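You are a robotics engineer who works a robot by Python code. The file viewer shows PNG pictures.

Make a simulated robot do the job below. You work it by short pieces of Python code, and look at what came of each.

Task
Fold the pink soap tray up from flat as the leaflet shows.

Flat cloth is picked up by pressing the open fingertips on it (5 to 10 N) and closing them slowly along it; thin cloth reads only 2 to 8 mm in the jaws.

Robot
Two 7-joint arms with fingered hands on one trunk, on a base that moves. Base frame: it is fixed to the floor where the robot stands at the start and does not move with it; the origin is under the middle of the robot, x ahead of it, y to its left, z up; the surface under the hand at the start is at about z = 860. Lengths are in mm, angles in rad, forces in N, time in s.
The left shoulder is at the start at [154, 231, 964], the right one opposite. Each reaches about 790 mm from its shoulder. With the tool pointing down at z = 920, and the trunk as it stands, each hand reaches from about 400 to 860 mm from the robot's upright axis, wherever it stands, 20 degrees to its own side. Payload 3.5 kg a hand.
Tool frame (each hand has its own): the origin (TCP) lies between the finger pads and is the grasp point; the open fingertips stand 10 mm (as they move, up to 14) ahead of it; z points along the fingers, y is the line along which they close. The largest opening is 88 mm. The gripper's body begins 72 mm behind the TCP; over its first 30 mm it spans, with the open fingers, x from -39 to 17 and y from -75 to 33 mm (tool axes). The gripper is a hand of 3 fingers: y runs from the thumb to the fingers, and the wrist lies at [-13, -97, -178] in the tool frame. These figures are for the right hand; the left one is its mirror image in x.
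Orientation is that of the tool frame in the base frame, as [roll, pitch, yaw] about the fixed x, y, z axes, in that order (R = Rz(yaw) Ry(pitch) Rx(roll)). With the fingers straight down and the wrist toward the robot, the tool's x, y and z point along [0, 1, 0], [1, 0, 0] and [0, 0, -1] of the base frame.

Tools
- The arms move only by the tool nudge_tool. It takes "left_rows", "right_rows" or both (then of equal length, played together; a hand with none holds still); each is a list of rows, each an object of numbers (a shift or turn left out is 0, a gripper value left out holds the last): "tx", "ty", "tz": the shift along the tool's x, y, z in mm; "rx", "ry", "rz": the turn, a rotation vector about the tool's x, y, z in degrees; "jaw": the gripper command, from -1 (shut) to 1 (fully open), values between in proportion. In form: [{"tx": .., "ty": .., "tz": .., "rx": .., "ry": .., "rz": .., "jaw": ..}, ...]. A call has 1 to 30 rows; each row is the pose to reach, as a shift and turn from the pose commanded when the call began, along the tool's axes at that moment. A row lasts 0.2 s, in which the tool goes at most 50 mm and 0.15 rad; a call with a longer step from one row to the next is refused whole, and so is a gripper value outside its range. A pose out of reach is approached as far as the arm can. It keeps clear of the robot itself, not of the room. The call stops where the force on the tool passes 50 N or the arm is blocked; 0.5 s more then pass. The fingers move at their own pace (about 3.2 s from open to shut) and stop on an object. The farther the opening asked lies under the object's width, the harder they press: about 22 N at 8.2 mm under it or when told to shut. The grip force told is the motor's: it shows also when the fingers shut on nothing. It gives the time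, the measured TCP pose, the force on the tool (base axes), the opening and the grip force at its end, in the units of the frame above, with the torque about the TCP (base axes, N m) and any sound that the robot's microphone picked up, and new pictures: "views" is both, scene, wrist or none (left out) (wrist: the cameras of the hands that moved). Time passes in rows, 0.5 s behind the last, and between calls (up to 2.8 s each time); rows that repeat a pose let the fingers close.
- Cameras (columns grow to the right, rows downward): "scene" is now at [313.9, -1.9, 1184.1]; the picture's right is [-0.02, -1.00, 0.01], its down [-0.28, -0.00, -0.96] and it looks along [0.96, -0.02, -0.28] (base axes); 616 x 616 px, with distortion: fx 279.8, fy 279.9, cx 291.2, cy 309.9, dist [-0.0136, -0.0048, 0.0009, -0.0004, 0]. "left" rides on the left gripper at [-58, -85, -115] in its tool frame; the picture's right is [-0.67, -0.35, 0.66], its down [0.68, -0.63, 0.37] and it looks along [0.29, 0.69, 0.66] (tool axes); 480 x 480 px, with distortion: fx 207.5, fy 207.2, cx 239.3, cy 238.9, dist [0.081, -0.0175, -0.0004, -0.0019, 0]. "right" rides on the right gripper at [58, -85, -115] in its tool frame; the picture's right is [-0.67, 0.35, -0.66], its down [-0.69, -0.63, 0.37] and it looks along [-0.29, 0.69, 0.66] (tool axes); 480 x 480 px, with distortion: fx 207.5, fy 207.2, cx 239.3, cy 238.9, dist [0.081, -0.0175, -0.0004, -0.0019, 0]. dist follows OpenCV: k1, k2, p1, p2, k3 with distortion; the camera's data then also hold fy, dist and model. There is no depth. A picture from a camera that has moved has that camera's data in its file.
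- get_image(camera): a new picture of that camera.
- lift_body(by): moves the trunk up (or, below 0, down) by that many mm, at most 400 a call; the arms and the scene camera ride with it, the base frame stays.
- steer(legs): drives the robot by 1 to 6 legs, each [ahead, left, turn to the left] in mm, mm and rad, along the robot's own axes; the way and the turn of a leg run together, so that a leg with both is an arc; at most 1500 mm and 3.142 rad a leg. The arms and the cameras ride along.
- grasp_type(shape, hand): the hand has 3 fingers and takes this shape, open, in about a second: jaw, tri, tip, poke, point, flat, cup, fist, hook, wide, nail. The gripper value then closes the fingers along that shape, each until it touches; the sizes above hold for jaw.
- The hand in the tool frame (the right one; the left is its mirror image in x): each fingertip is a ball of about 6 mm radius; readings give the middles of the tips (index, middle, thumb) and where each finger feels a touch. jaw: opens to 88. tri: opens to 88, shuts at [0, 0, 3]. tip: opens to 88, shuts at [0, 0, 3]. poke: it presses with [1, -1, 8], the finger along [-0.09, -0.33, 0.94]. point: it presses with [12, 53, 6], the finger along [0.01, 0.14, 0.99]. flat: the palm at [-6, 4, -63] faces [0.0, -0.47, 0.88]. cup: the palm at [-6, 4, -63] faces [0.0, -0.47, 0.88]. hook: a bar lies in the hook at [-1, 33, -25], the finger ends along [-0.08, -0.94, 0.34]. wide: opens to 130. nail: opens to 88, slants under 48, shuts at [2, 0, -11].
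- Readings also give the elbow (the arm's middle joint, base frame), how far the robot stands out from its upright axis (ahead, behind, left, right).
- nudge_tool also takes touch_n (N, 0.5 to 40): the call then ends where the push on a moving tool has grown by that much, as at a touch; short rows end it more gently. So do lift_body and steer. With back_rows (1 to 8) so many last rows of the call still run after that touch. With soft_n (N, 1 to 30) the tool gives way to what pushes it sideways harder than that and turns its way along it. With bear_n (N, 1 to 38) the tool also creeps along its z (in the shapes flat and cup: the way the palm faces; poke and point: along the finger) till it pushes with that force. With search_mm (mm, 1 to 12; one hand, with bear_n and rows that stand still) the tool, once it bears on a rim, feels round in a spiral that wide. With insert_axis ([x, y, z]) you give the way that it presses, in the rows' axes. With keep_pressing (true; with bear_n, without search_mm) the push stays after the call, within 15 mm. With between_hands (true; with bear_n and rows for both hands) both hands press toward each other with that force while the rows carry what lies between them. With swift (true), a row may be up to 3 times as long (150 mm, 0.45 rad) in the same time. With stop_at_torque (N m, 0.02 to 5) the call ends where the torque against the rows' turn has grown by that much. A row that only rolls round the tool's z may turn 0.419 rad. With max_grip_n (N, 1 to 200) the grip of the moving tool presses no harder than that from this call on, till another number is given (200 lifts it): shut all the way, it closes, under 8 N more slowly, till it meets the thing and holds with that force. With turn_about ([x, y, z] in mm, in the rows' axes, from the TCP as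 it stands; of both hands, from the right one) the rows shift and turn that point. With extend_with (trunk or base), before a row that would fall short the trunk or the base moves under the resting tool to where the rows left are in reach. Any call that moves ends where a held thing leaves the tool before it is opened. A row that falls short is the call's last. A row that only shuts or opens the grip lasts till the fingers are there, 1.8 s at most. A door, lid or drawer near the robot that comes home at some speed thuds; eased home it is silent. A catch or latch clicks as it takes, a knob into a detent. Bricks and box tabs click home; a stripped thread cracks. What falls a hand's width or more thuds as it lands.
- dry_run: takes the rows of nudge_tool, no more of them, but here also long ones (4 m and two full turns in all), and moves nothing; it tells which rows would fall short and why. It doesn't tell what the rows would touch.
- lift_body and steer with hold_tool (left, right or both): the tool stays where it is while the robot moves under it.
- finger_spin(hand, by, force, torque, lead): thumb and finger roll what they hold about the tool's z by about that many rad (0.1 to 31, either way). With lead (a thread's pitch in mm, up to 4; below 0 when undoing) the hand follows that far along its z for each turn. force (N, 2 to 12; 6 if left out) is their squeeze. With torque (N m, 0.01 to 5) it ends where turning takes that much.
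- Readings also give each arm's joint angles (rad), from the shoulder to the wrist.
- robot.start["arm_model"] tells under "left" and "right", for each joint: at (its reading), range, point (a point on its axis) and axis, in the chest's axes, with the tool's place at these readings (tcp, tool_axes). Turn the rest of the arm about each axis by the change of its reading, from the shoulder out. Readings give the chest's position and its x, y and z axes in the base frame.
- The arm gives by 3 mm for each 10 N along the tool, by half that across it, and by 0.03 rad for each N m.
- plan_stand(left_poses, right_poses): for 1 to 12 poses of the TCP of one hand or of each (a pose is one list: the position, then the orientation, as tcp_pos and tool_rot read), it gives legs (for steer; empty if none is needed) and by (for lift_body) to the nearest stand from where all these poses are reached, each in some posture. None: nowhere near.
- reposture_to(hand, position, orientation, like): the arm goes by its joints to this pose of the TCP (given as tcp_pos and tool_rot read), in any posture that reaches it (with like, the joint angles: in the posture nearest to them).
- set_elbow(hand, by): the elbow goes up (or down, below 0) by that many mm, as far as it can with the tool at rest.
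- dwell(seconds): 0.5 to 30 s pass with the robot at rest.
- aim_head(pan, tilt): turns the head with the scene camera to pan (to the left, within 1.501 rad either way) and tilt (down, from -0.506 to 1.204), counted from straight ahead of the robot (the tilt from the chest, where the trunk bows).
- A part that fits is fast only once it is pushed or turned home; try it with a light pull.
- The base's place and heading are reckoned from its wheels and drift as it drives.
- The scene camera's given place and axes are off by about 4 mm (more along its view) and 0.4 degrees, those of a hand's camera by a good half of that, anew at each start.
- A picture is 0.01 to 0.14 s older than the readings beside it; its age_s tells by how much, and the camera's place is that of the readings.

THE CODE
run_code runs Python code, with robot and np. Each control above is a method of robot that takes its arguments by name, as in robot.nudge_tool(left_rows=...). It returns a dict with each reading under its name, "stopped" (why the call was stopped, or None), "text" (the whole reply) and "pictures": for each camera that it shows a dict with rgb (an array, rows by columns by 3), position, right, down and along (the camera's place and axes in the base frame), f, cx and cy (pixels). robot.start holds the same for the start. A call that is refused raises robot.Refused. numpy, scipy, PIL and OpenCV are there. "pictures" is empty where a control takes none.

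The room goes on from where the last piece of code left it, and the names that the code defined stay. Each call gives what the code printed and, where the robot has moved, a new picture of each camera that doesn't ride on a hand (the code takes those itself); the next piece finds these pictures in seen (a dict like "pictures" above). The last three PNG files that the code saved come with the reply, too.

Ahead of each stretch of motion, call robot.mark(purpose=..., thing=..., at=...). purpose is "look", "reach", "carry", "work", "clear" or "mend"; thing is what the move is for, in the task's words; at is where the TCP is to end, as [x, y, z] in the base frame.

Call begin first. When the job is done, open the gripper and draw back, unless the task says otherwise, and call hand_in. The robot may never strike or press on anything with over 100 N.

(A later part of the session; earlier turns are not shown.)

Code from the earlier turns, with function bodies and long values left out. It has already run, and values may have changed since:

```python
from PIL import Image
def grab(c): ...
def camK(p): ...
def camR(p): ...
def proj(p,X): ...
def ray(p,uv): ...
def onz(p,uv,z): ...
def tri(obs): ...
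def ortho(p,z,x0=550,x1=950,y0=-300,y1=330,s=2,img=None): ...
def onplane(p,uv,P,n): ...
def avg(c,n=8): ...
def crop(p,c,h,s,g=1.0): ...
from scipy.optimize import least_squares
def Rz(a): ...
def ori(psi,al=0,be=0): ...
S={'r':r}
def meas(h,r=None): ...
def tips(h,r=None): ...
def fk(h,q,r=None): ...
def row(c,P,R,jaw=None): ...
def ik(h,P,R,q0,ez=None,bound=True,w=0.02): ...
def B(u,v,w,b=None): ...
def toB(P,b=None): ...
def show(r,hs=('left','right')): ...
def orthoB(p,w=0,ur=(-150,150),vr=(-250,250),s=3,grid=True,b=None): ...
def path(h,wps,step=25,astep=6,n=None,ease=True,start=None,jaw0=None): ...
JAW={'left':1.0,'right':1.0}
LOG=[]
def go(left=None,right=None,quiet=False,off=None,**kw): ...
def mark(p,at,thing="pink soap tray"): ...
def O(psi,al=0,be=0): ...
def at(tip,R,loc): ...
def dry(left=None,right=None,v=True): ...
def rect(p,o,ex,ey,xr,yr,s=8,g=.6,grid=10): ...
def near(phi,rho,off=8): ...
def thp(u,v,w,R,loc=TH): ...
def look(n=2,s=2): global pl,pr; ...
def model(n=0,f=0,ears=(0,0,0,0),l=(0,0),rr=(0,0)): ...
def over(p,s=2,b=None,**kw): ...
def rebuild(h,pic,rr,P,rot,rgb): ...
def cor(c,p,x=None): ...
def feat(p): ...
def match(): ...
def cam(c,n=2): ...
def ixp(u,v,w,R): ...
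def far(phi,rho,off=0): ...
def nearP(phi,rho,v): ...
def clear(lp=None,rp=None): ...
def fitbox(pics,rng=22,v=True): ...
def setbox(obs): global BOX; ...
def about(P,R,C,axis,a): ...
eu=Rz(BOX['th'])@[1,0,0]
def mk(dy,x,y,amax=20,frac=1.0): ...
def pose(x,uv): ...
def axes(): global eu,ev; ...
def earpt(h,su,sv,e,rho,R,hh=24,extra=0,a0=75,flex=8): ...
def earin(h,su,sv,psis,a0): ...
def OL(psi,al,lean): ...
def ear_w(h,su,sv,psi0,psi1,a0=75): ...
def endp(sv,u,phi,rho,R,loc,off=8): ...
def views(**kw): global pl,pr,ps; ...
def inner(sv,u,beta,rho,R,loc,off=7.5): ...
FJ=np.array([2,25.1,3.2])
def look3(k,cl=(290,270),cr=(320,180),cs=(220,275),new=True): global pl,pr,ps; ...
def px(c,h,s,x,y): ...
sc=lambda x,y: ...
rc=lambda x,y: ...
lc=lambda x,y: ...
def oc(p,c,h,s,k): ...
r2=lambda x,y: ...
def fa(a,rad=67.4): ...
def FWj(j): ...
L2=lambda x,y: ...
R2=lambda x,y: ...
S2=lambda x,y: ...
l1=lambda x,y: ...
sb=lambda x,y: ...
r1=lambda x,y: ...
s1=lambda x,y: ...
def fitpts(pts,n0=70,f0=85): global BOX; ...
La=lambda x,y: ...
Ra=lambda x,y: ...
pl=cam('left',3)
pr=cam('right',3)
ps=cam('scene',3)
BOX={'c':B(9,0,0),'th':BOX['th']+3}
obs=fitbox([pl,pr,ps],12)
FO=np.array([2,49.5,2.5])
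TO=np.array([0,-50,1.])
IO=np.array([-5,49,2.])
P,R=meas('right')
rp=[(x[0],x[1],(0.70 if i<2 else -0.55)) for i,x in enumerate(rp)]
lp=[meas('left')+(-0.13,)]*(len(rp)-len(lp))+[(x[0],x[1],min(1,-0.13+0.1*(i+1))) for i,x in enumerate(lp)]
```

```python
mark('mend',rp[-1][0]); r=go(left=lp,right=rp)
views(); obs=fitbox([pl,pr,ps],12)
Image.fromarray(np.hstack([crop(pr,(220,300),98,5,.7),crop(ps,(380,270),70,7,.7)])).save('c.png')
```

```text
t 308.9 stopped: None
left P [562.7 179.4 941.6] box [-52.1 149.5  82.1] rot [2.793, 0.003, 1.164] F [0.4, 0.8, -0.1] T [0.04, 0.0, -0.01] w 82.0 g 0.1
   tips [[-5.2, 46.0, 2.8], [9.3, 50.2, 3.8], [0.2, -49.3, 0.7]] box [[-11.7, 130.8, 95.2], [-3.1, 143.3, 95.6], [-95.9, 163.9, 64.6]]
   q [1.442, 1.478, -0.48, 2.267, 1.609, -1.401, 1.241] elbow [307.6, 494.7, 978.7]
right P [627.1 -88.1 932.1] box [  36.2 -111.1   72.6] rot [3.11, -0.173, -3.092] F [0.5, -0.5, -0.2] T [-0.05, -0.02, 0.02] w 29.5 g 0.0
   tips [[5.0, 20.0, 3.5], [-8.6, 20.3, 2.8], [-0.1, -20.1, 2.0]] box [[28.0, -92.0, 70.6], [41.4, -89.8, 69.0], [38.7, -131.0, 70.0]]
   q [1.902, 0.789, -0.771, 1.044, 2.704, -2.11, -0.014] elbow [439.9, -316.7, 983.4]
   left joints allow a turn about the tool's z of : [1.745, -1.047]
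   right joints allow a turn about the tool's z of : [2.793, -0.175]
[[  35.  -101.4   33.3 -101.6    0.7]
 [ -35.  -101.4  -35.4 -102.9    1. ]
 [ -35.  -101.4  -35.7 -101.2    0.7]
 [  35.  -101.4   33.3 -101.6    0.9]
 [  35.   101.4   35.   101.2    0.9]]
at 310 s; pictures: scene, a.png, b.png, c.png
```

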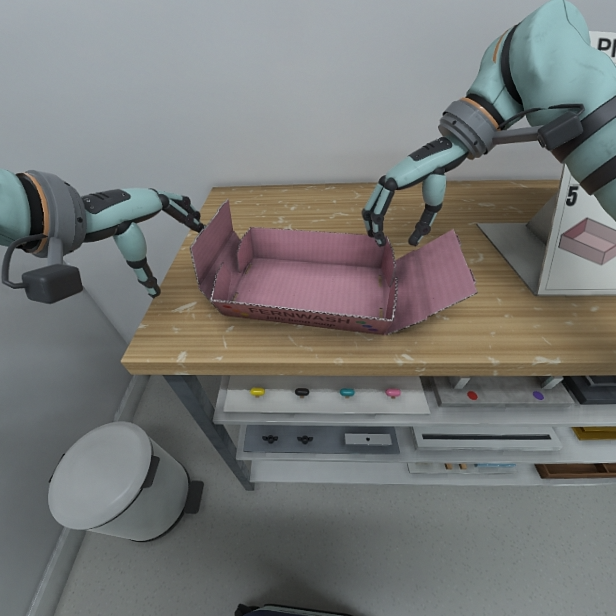

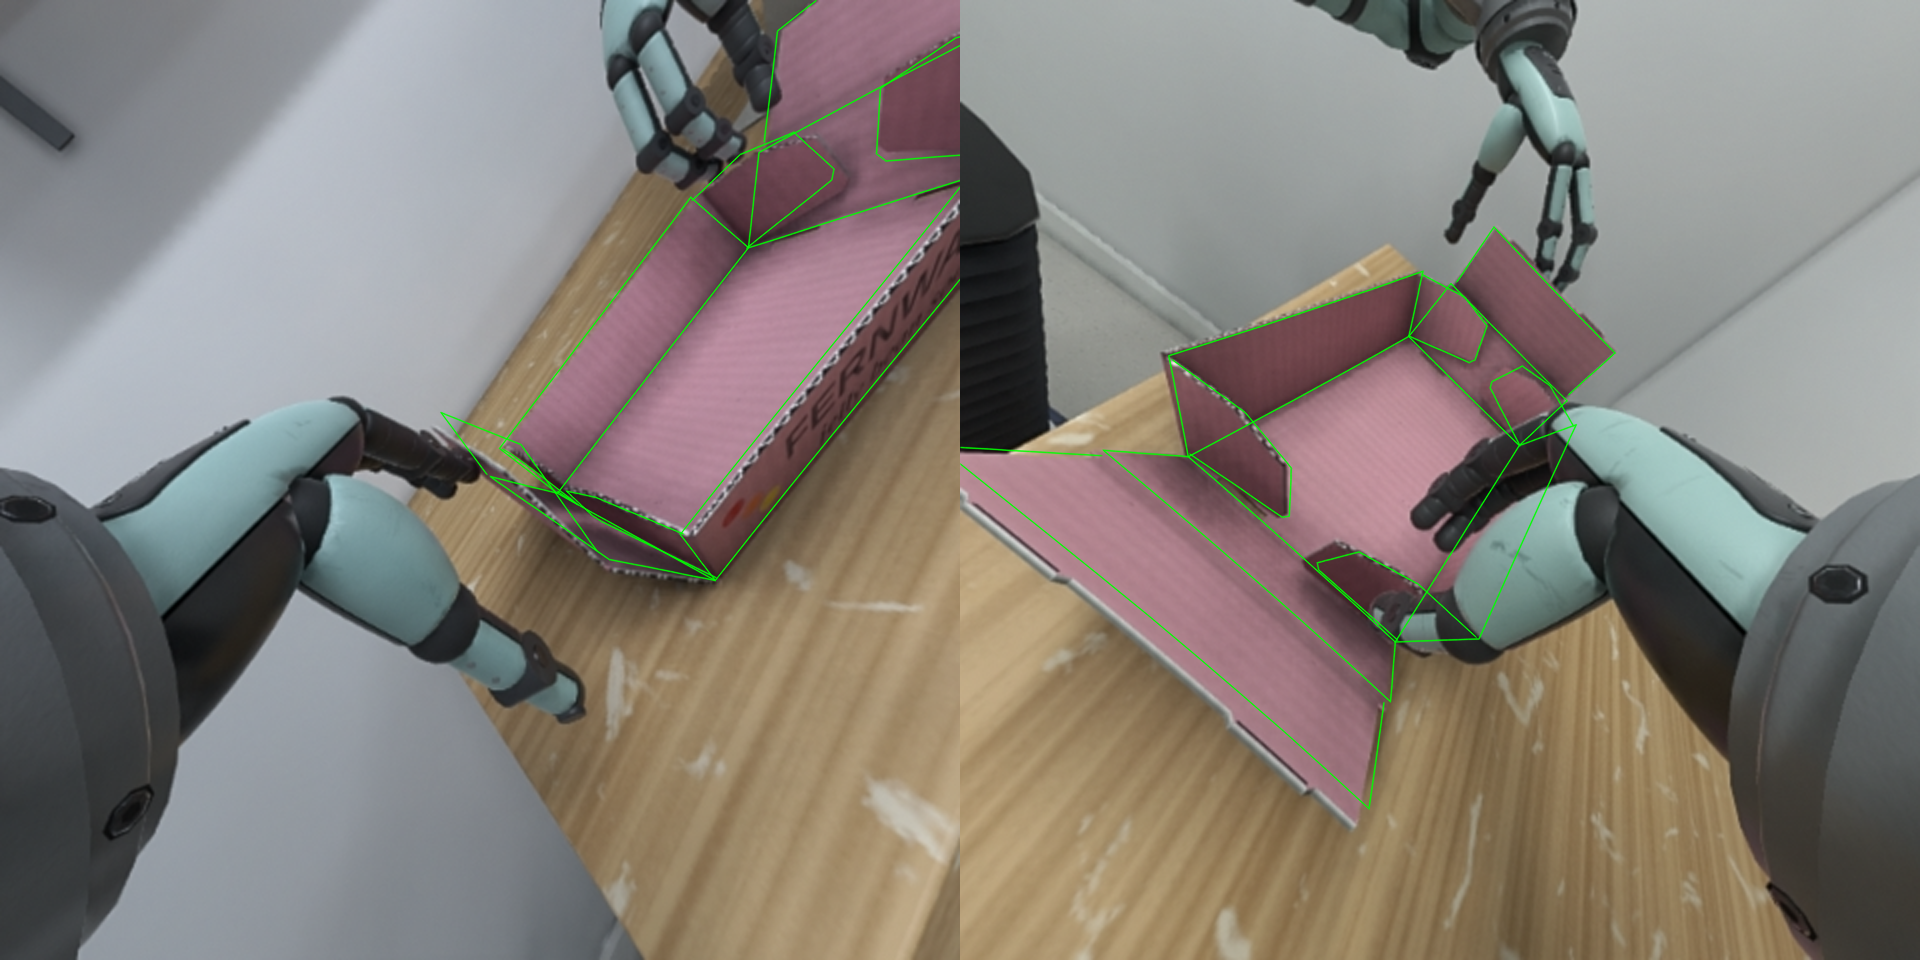

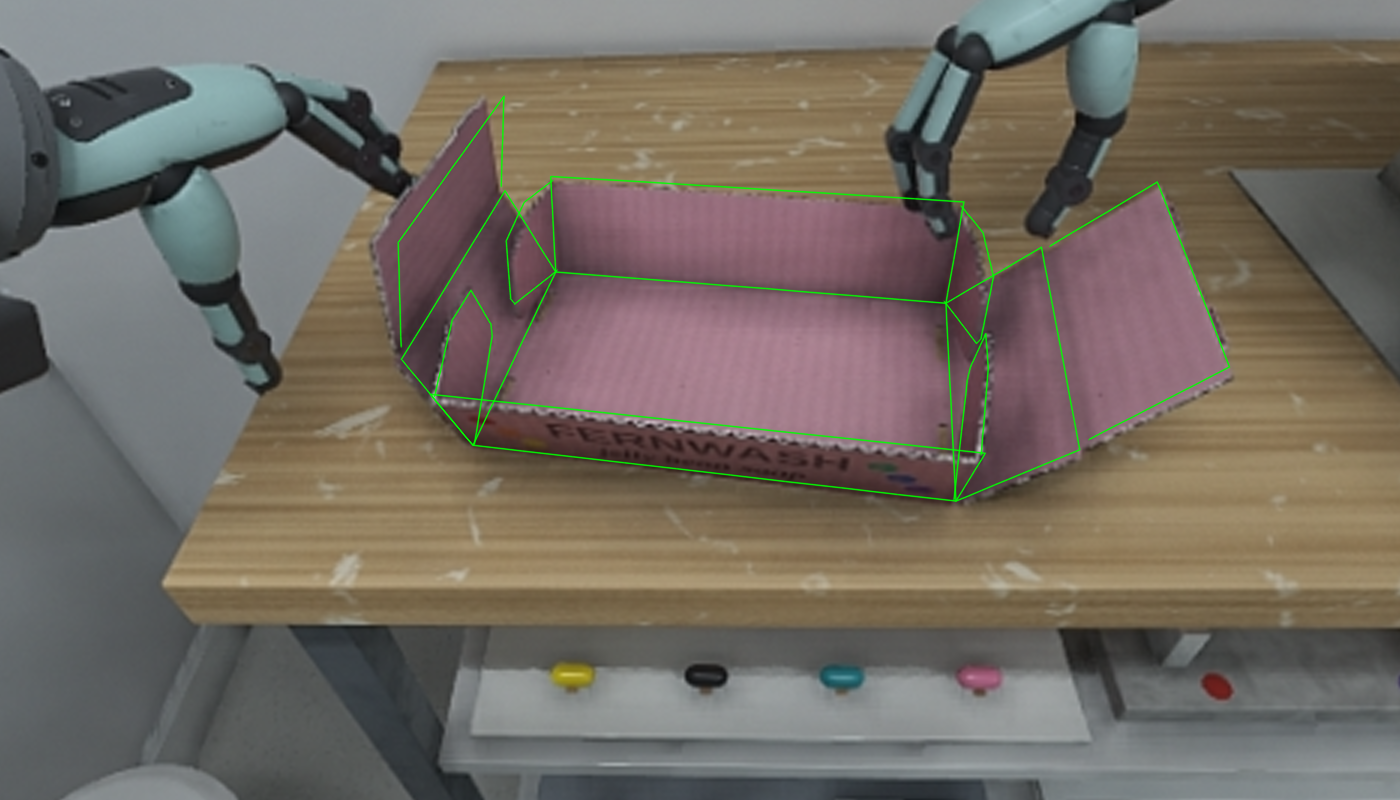

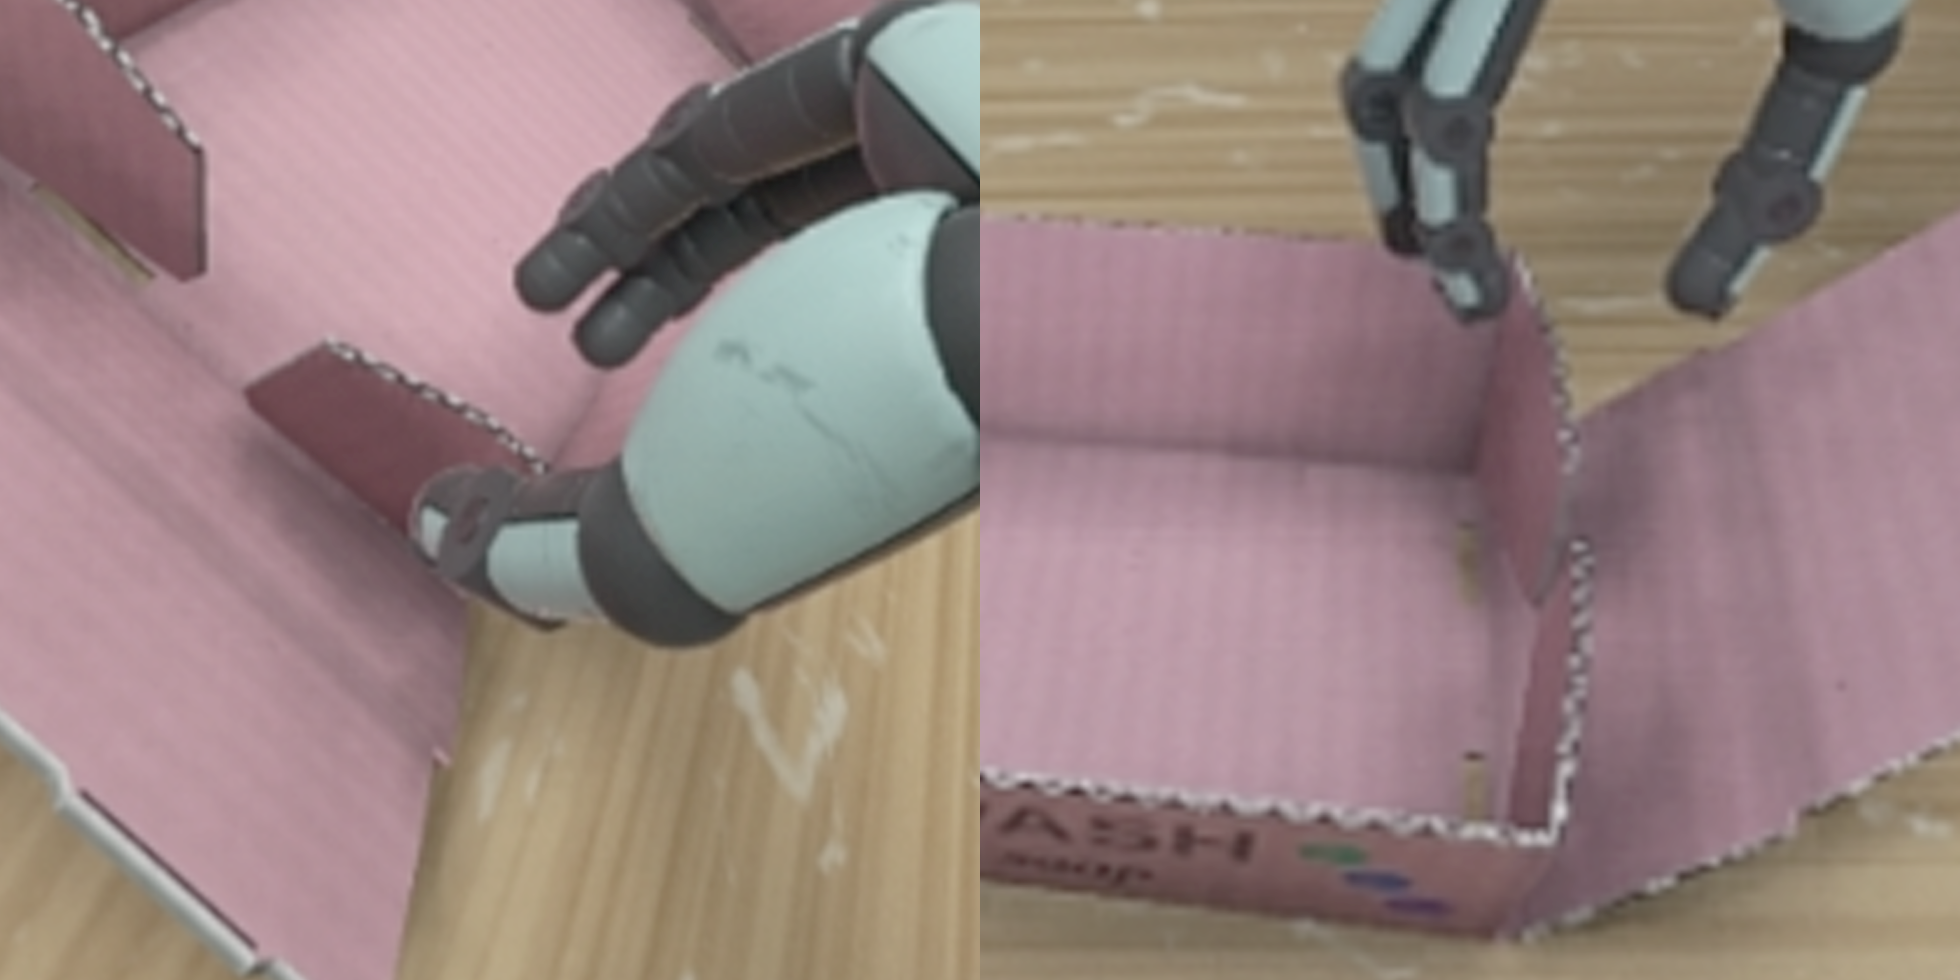

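```python
rp=path('right',[(B(31.5,-109.5,41),OL(96,0,10))],n=5)
rp=[(x[0],x[1],(-0.55 if i<3 else -1.0)) for i,x in enumerate(rp)]; rp+=[rp[-1]]*4
mark('reach',rp[-1][0]); r=go(right=rp)
if not r['stopped'] and r['right_grip_width']<5:
    rp=path('right',[(B(27.5,-106.5,37),OL(93,0,3.5)),(B(24,-103,31.5),OL(90,0,-3))],n=5)
    mark('work',rp[-1][0]); r=go(right=rp,touch_n=9)
    P,R=meas('right'); r=go(right=[(P,R)]*5,bear_n=9,keep_pressing=True)
K=dict(n=70,f=90,ears=(84,86,86,90),l=(66,31),rr=(45,3)); views(); obs=fitbox([pl,pr,ps],12)
```

```text
t 312.0 stopped: None
right P [623.1 -86.3 900.5] box [  32.1 -109.7   41. ] rot [3.131, -0.175, -3.125] F [-0.3, 0.2, -0.6] T [0.03, 0.02, -0.02] w 0.8 g 21.9
   tips [[5.6, 2.7, 1.9], [-9.0, 3.7, 2.7], [0.5, -5.6, 2.7]] box [[26.0, -107.6, 40.1], [40.0, -105.1, 36.8], [31.7, -115.3, 38.4]]
   q [1.82, 0.805, -0.761, 1.152, 2.611, -2.019, -0.012] elbow [441.1, -327.3, 963.3]
   left_mean force : [0.07, 0.13, 0.11]
   right_mean force : [0.06, 0.41, -0.23]
   right_touch : [[5.7, 0.4, 2.6], [-8.9, 0.5, 3.0], [0.7, -2.4, 1.8]]
   right joints allow a turn about the tool's z of : [2.793, -0.349]
t 313.4 stopped: None
right P [617.8 -78.5 891.9] box [  26.1 -102.4   32.4] rot [-3.14, 0.059, 3.046] F [0.5, -0.4, 1.8] T [0.04, -0.04, -0.03] w 0.1 g 21.5
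   tips [[4.2, 3.0, 1.5], [-5.6, 2.5, 3.1], [0.5, -5.6, 2.7]] box [[22.0, -99.4, 30.7], [31.9, -99.9, 29.6], [25.7, -108.0, 29.7]]
   q [1.712, 0.892, -0.691, 1.501, 2.267, -1.763, 0.028] elbow [428.7, -363.2, 942.2]
   right_touch : [[3.7, -0.1, 2.2], [-4.9, 0.1, 2.7], [1.7, -2.9, 1.9]]
   right joints allow a turn about the tool's z of : [2.967, -0.698]
t 314.7 stopped: None
right P [616.2 -78.  890.5] box [  24.4 -102.    31. ] rot [3.14, 0.061, 3.049] F [-0.7, -0.5, 10.1] T [0.03, 0.0, 0.02] w 0.1 g 21.7
   tips [[3.3, 3.8, 2.4], [-8.4, 3.4, 2.9], [-0.7, -4.6, 0.6]] box [[21.3, -98.2, 28.4], [33.0, -98.7, 28.6], [25.2, -106.6, 30.4]]
   q [1.707, 0.89, -0.689, 1.496, 2.267, -1.759, 0.019] elbow [428.1, -360.2, 941.5]
   left_mean force : [0.17, 0.12, 0.04]
   right_mean force : [-0.63, 0.24, 6.89]
   right_still pressing with : 9
   right_touch : [[4.3, 1.5, 1.4], [-8.0, 0.1, 3.3], [1.0, -2.0, 1.3]]
   right joints allow a turn about the tool's z of : [2.967, -0.698]
[[ -35.  -101.4  -36.4 -102.9    1. ]
 [ -35.  -101.4  -36.7 -101.9    0.7]
 [  35.   101.4   38.    99.2    0.9]]
at 316 s; pictures: scene, a.png, b.png
```

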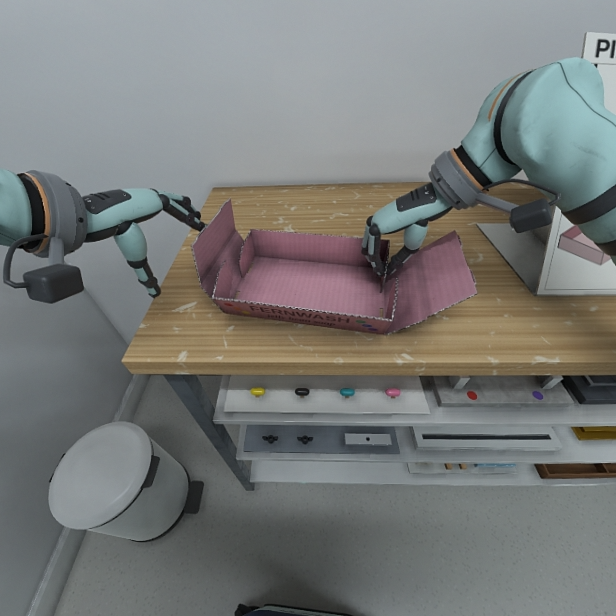

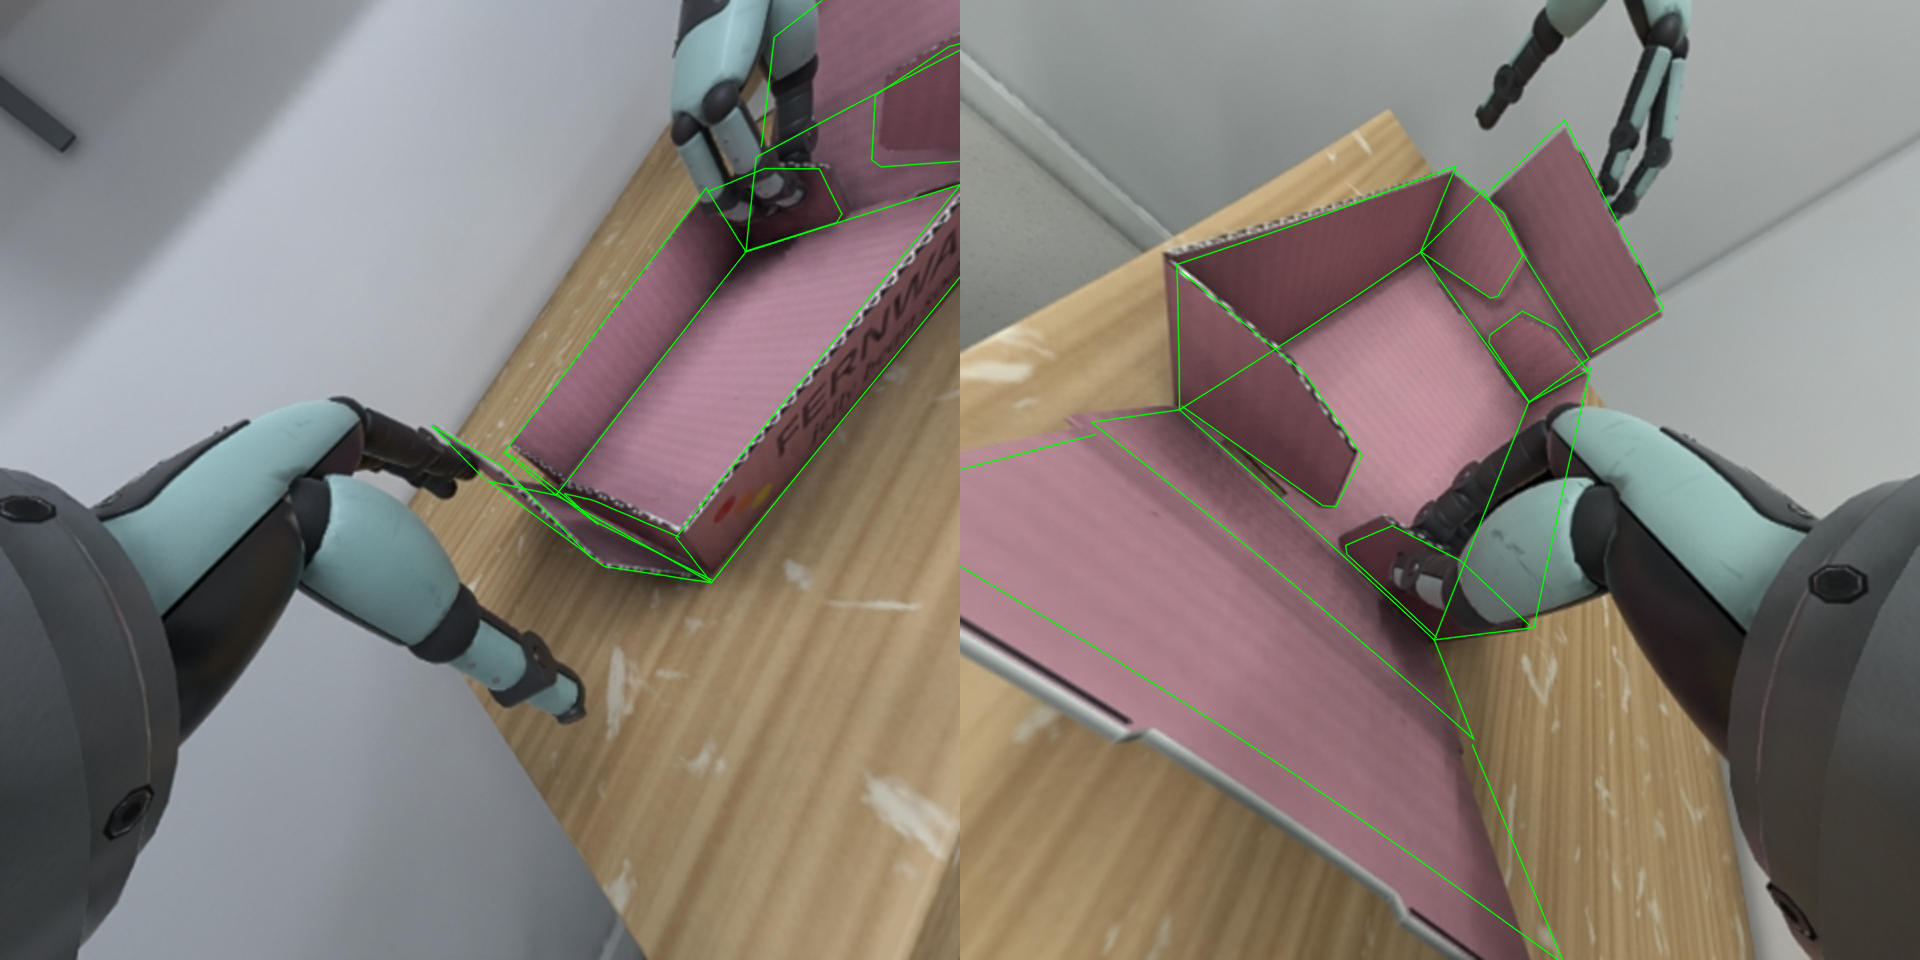

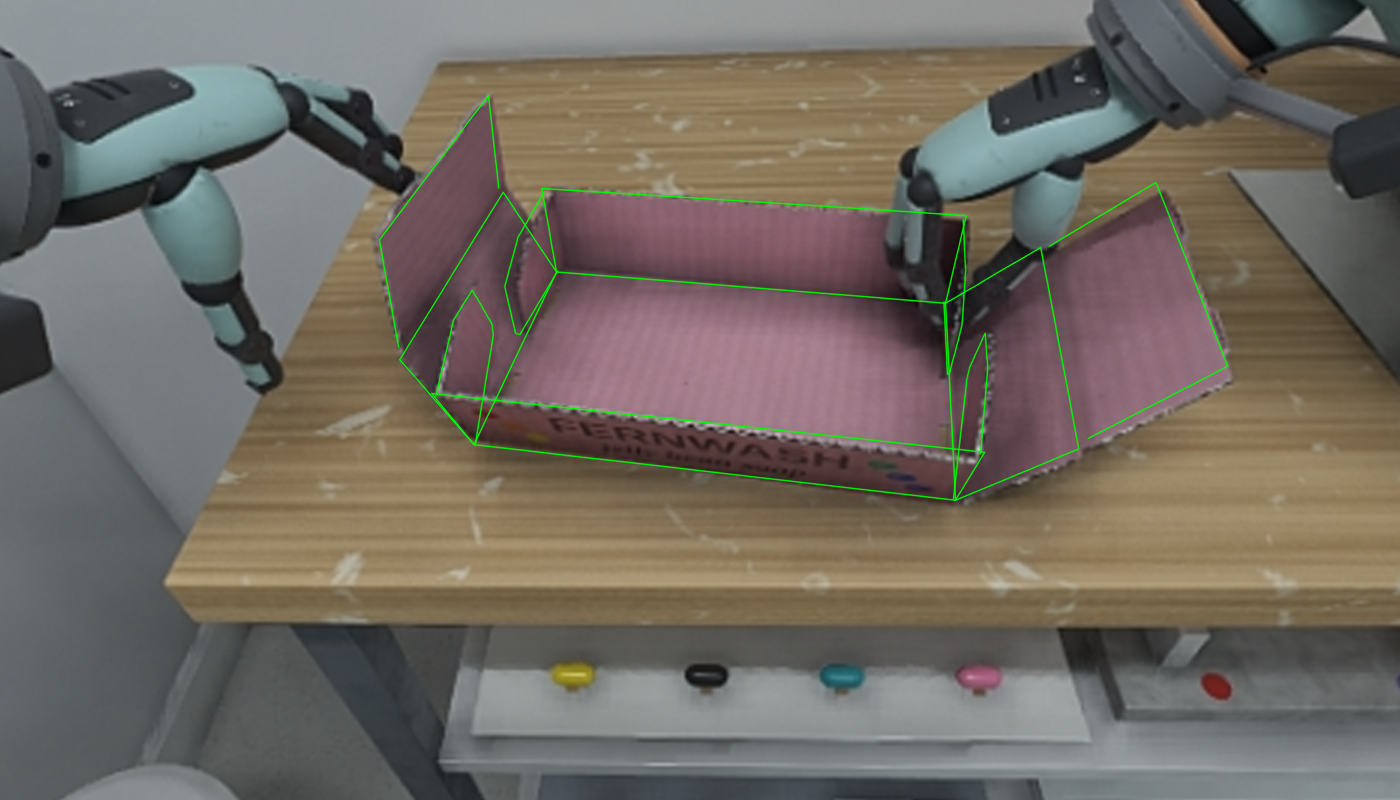

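```python
setbox(obs); axes()
def lt(fv,fw,tu,tw,psi,loc=IO):
    al=least_squares(lambda a:[((O(psi,a[0])@(TO-loc))[2])-(tw-fw)],[0]).x[0]
    R=O(psi,al); du=(R@(TO-loc))@eu
    return thp(tu-du,fv,fw,R,loc)
wps=[lt(122,95,-96,62,-17),lt(103,96.5,-97,58,-11),lt(85,94.5,-97,52,-8),lt(72,87,-94,44,-9.5),lt(63.5,77,-80,45,-12),lt(59.5,63.5,-78.5,45,-13)]
lp=path('left',wps,step=7,astep=3.5)
print(len(lp),clear(lp)); print([(toB(x[0]+x[1]@IO).round(0).tolist(),toB(x[0]+x[1]@TO).round(0).tolist()) for x in lp])
if dry(left=lp):
    mark('work',lp[-1][0]); r=go(left=lp,touch_n=7)
    K=dict(n=87,f=90,ears=(90,86,90,90),l=(90,90),rr=(45,3)); views(); obs=fitbox([pl,pr,ps],12)
```

```text
[ 0.69 -1.66 -1.24] [-0.1  0.6  0.2 -0.4 -0.1 -0.3] {'c': array([601.63,  24.12, 859.5 ]), 'th': np.float64(-6.426654764549069)}
19 [170. 166. 162. 157. 152. 147. 142. 136. 131. 127. 121. 114. 109. 103.  99.  97.  95.  94.  93.]
[([-11.0, 130.0, 96.0], [-98.0, 162.0, 63.0]), ([-9.0, 126.0, 96.0], [-97.0, 158.0, 62.0]), ([-8.0, 122.0, 95.0], [-96.0, 154.0, 62.0]), ([-8.0, 117.0, 95.0], [-96.0, 147.0, 61.0]), ([-8.0, 112.0, 96.0], [-96.0, 139.0, 60.0]), ([-8.0, 107.0, 96.0], [-97.0, 131.0, 59.0]), ([-9.0, 101.0, 97.0], [-97.0, 123.0, 58.0]), ([-9.0, 96.0, 96.0], [-97.0, 116.0, 56.0]), ([-9.0, 91.0, 96.0], [-97.0, 110.0, 54.0]), ([-9.0, 86.0, 95.0], [-97.0, 104.0, 52.0]), ([-9.0, 80.0, 92.0], [-96.0, 98.0, 50.0]), ([-8.0, 75.0, 89.0], [-95.0, 94.0, 46.0]), ([-5.0, 70.0, 85.0], [-93.0, 90.0, 44.0]), ([3.0, 67.0, 81.0], [-86.0, 89.0, 44.0]), ([10.0, 64.0, 78.0], [-81.0, 88.0, 45.0]), ([12.0, 62.0, 74.0], [-79.0, 87.0, 45.0]), ([14.0, 61.0, 70.0], [-79.0, 87.0, 45.0]), ([15.0, 60.0, 66.0], [-78.0, 86.0, 45.0]), ([15.0, 60.0, 64.0], [-79.0, 86.0, 45.0])]
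every row is in reach
left fingertips at the last pose, as now bent (base frame): [[623.0, 81.0, 922.0], [630.0, 94.0, 922.0], [534.0, 118.0, 905.0]]
t 322.8 stopped: None
left P [578.8 100.7 915.4] box [-31.3  73.5  55.9] rot [2.941, 0.0, 1.239] F [-0.6, 1.4, 1.9] T [-0.03, -0.05, 0.0] w 81.2 g 0.1
   tips [[-4.9, 49.6, 3.1], [9.3, 50.2, 3.8], [0.2, -49.3, 0.7]] box [[15.7, 58.0, 62.7], [19.5, 71.7, 62.2], [-78.2, 84.2, 45.4]]
   q [1.73, 1.136, -0.775, 2.138, 1.63, -1.768, 1.566] elbow [394.3, 419.2, 974.2]
   left_touch : [None, [6.2, 53.1, 10.5], [1.1, -41.8, -5.2]]
   right_still pressing with : 9
   right_touch : [[5.9, 0.0, 2.5], [-9.5, -1.5, 3.4], [-0.3, -2.1, 1.7]]
   left joints allow a turn about the tool's z of : [1.92, -1.745]
[]
at 324 s; pictures: scene, a.png, b.png
```

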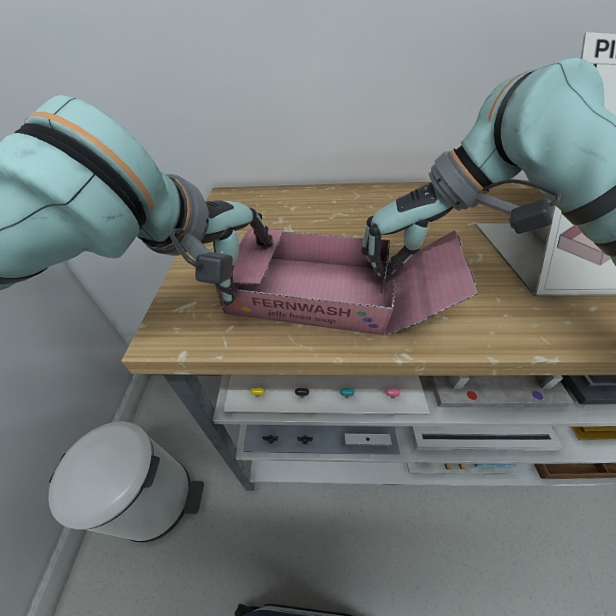

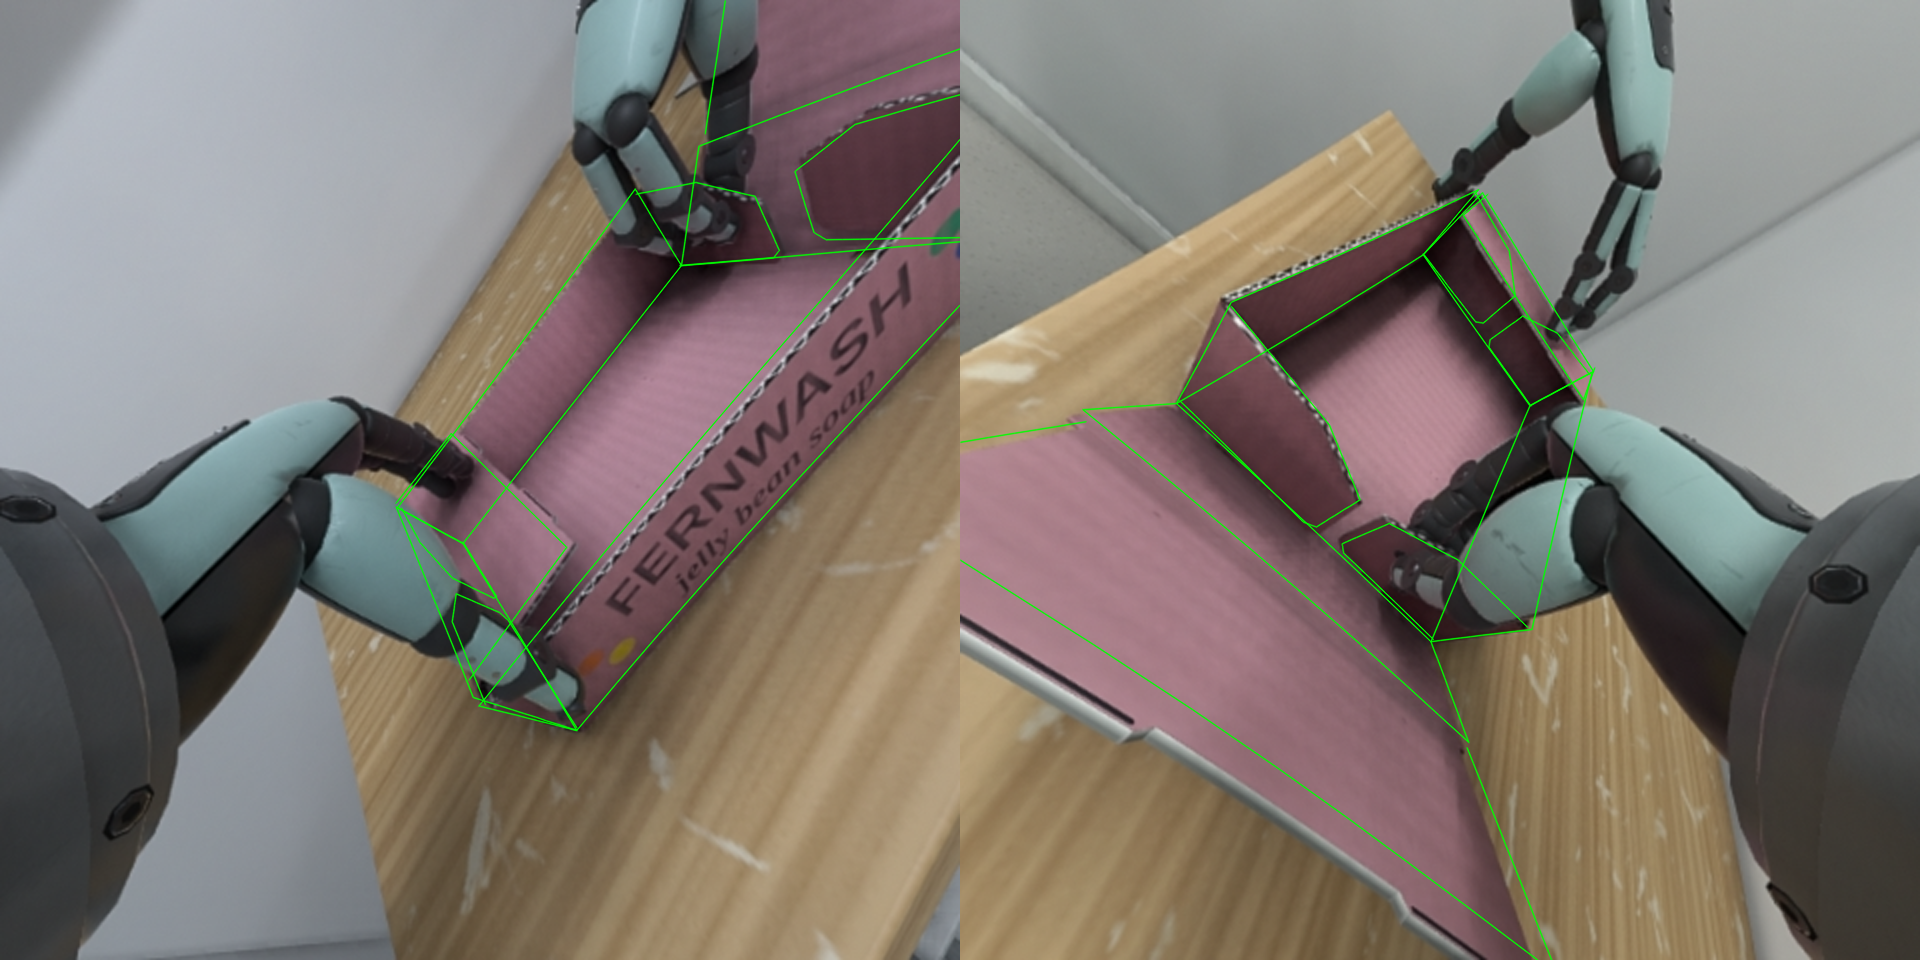

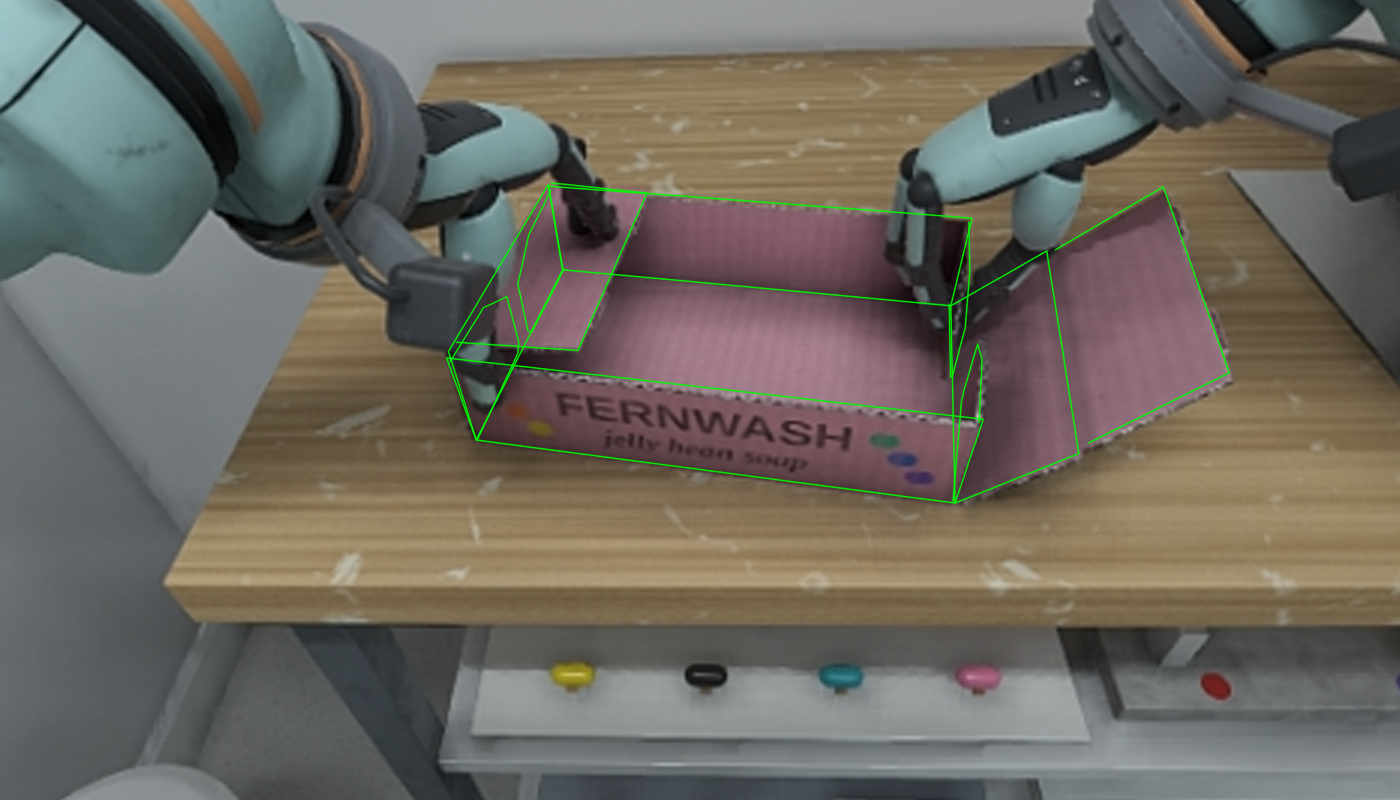

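```python
MO=np.array([9.3,50.2,3.5])
wps=[lt(70.3,51.8,-79.3,45.5,-13,MO),lt(73.2,40.7,-80.6,46,-13,MO),lt(79.5,31,-82,46,-13,MO)]
lp=path('left',wps,step=6,astep=3.5)
print(len(lp),clear(lp))
if dry(left=lp):
    mark('work',lp[-1][0]); r=go(left=lp,touch_n=7)
    K=dict(n=87,f=90,ears=(90,86,90,90),l=(90,150),rr=(45,3)); views()
    Image.fromarray(np.hstack([crop(pr,(280,150),70,7,.7),crop(pl,(250,290),98,5,.7)])).save('c.png')
```

```text
7 [91. 90. 89. 89. 90. 93. 96.]
every row is in reach
left fingertips at the last pose, as now bent (base frame): [[623.0, 89.0, 892.0], [628.0, 102.0, 891.0], [531.0, 127.0, 906.0]]
t 325.4 stopped: None
left P [578.2 110.4 901. ] box [-32.9  83.1  41.5] rot [-3.017, 0.001, 1.22] F [0.9, -1.0, 0.8] T [-0.02, -0.07, -0.08] w 85.8 g 0.1
   tips [[-4.9, 49.6, 3.1], [8.8, 50.3, 3.3], [0.1, -51.0, 1.1]] box [[13.3, 66.8, 32.3], [17.2, 80.0, 32.0], [-82.2, 95.2, 46.7]]
   q [1.852, 1.084, -0.892, 1.904, 1.988, -1.911, 1.485] elbow [407.2, 393.7, 994.2]
   left_touch : [None, [11.6, 52.0, 9.2], None]
   right_still pressing with : 9
   right_touch : [[6.1, 0.5, 3.4], [-9.6, 0.4, 3.1], [0.1, -1.5, 2.0]]
   left joints allow a turn about the tool's z of : [1.571, -1.745]
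at 325 s; pictures: scene, a.png, b.png, c.png
```

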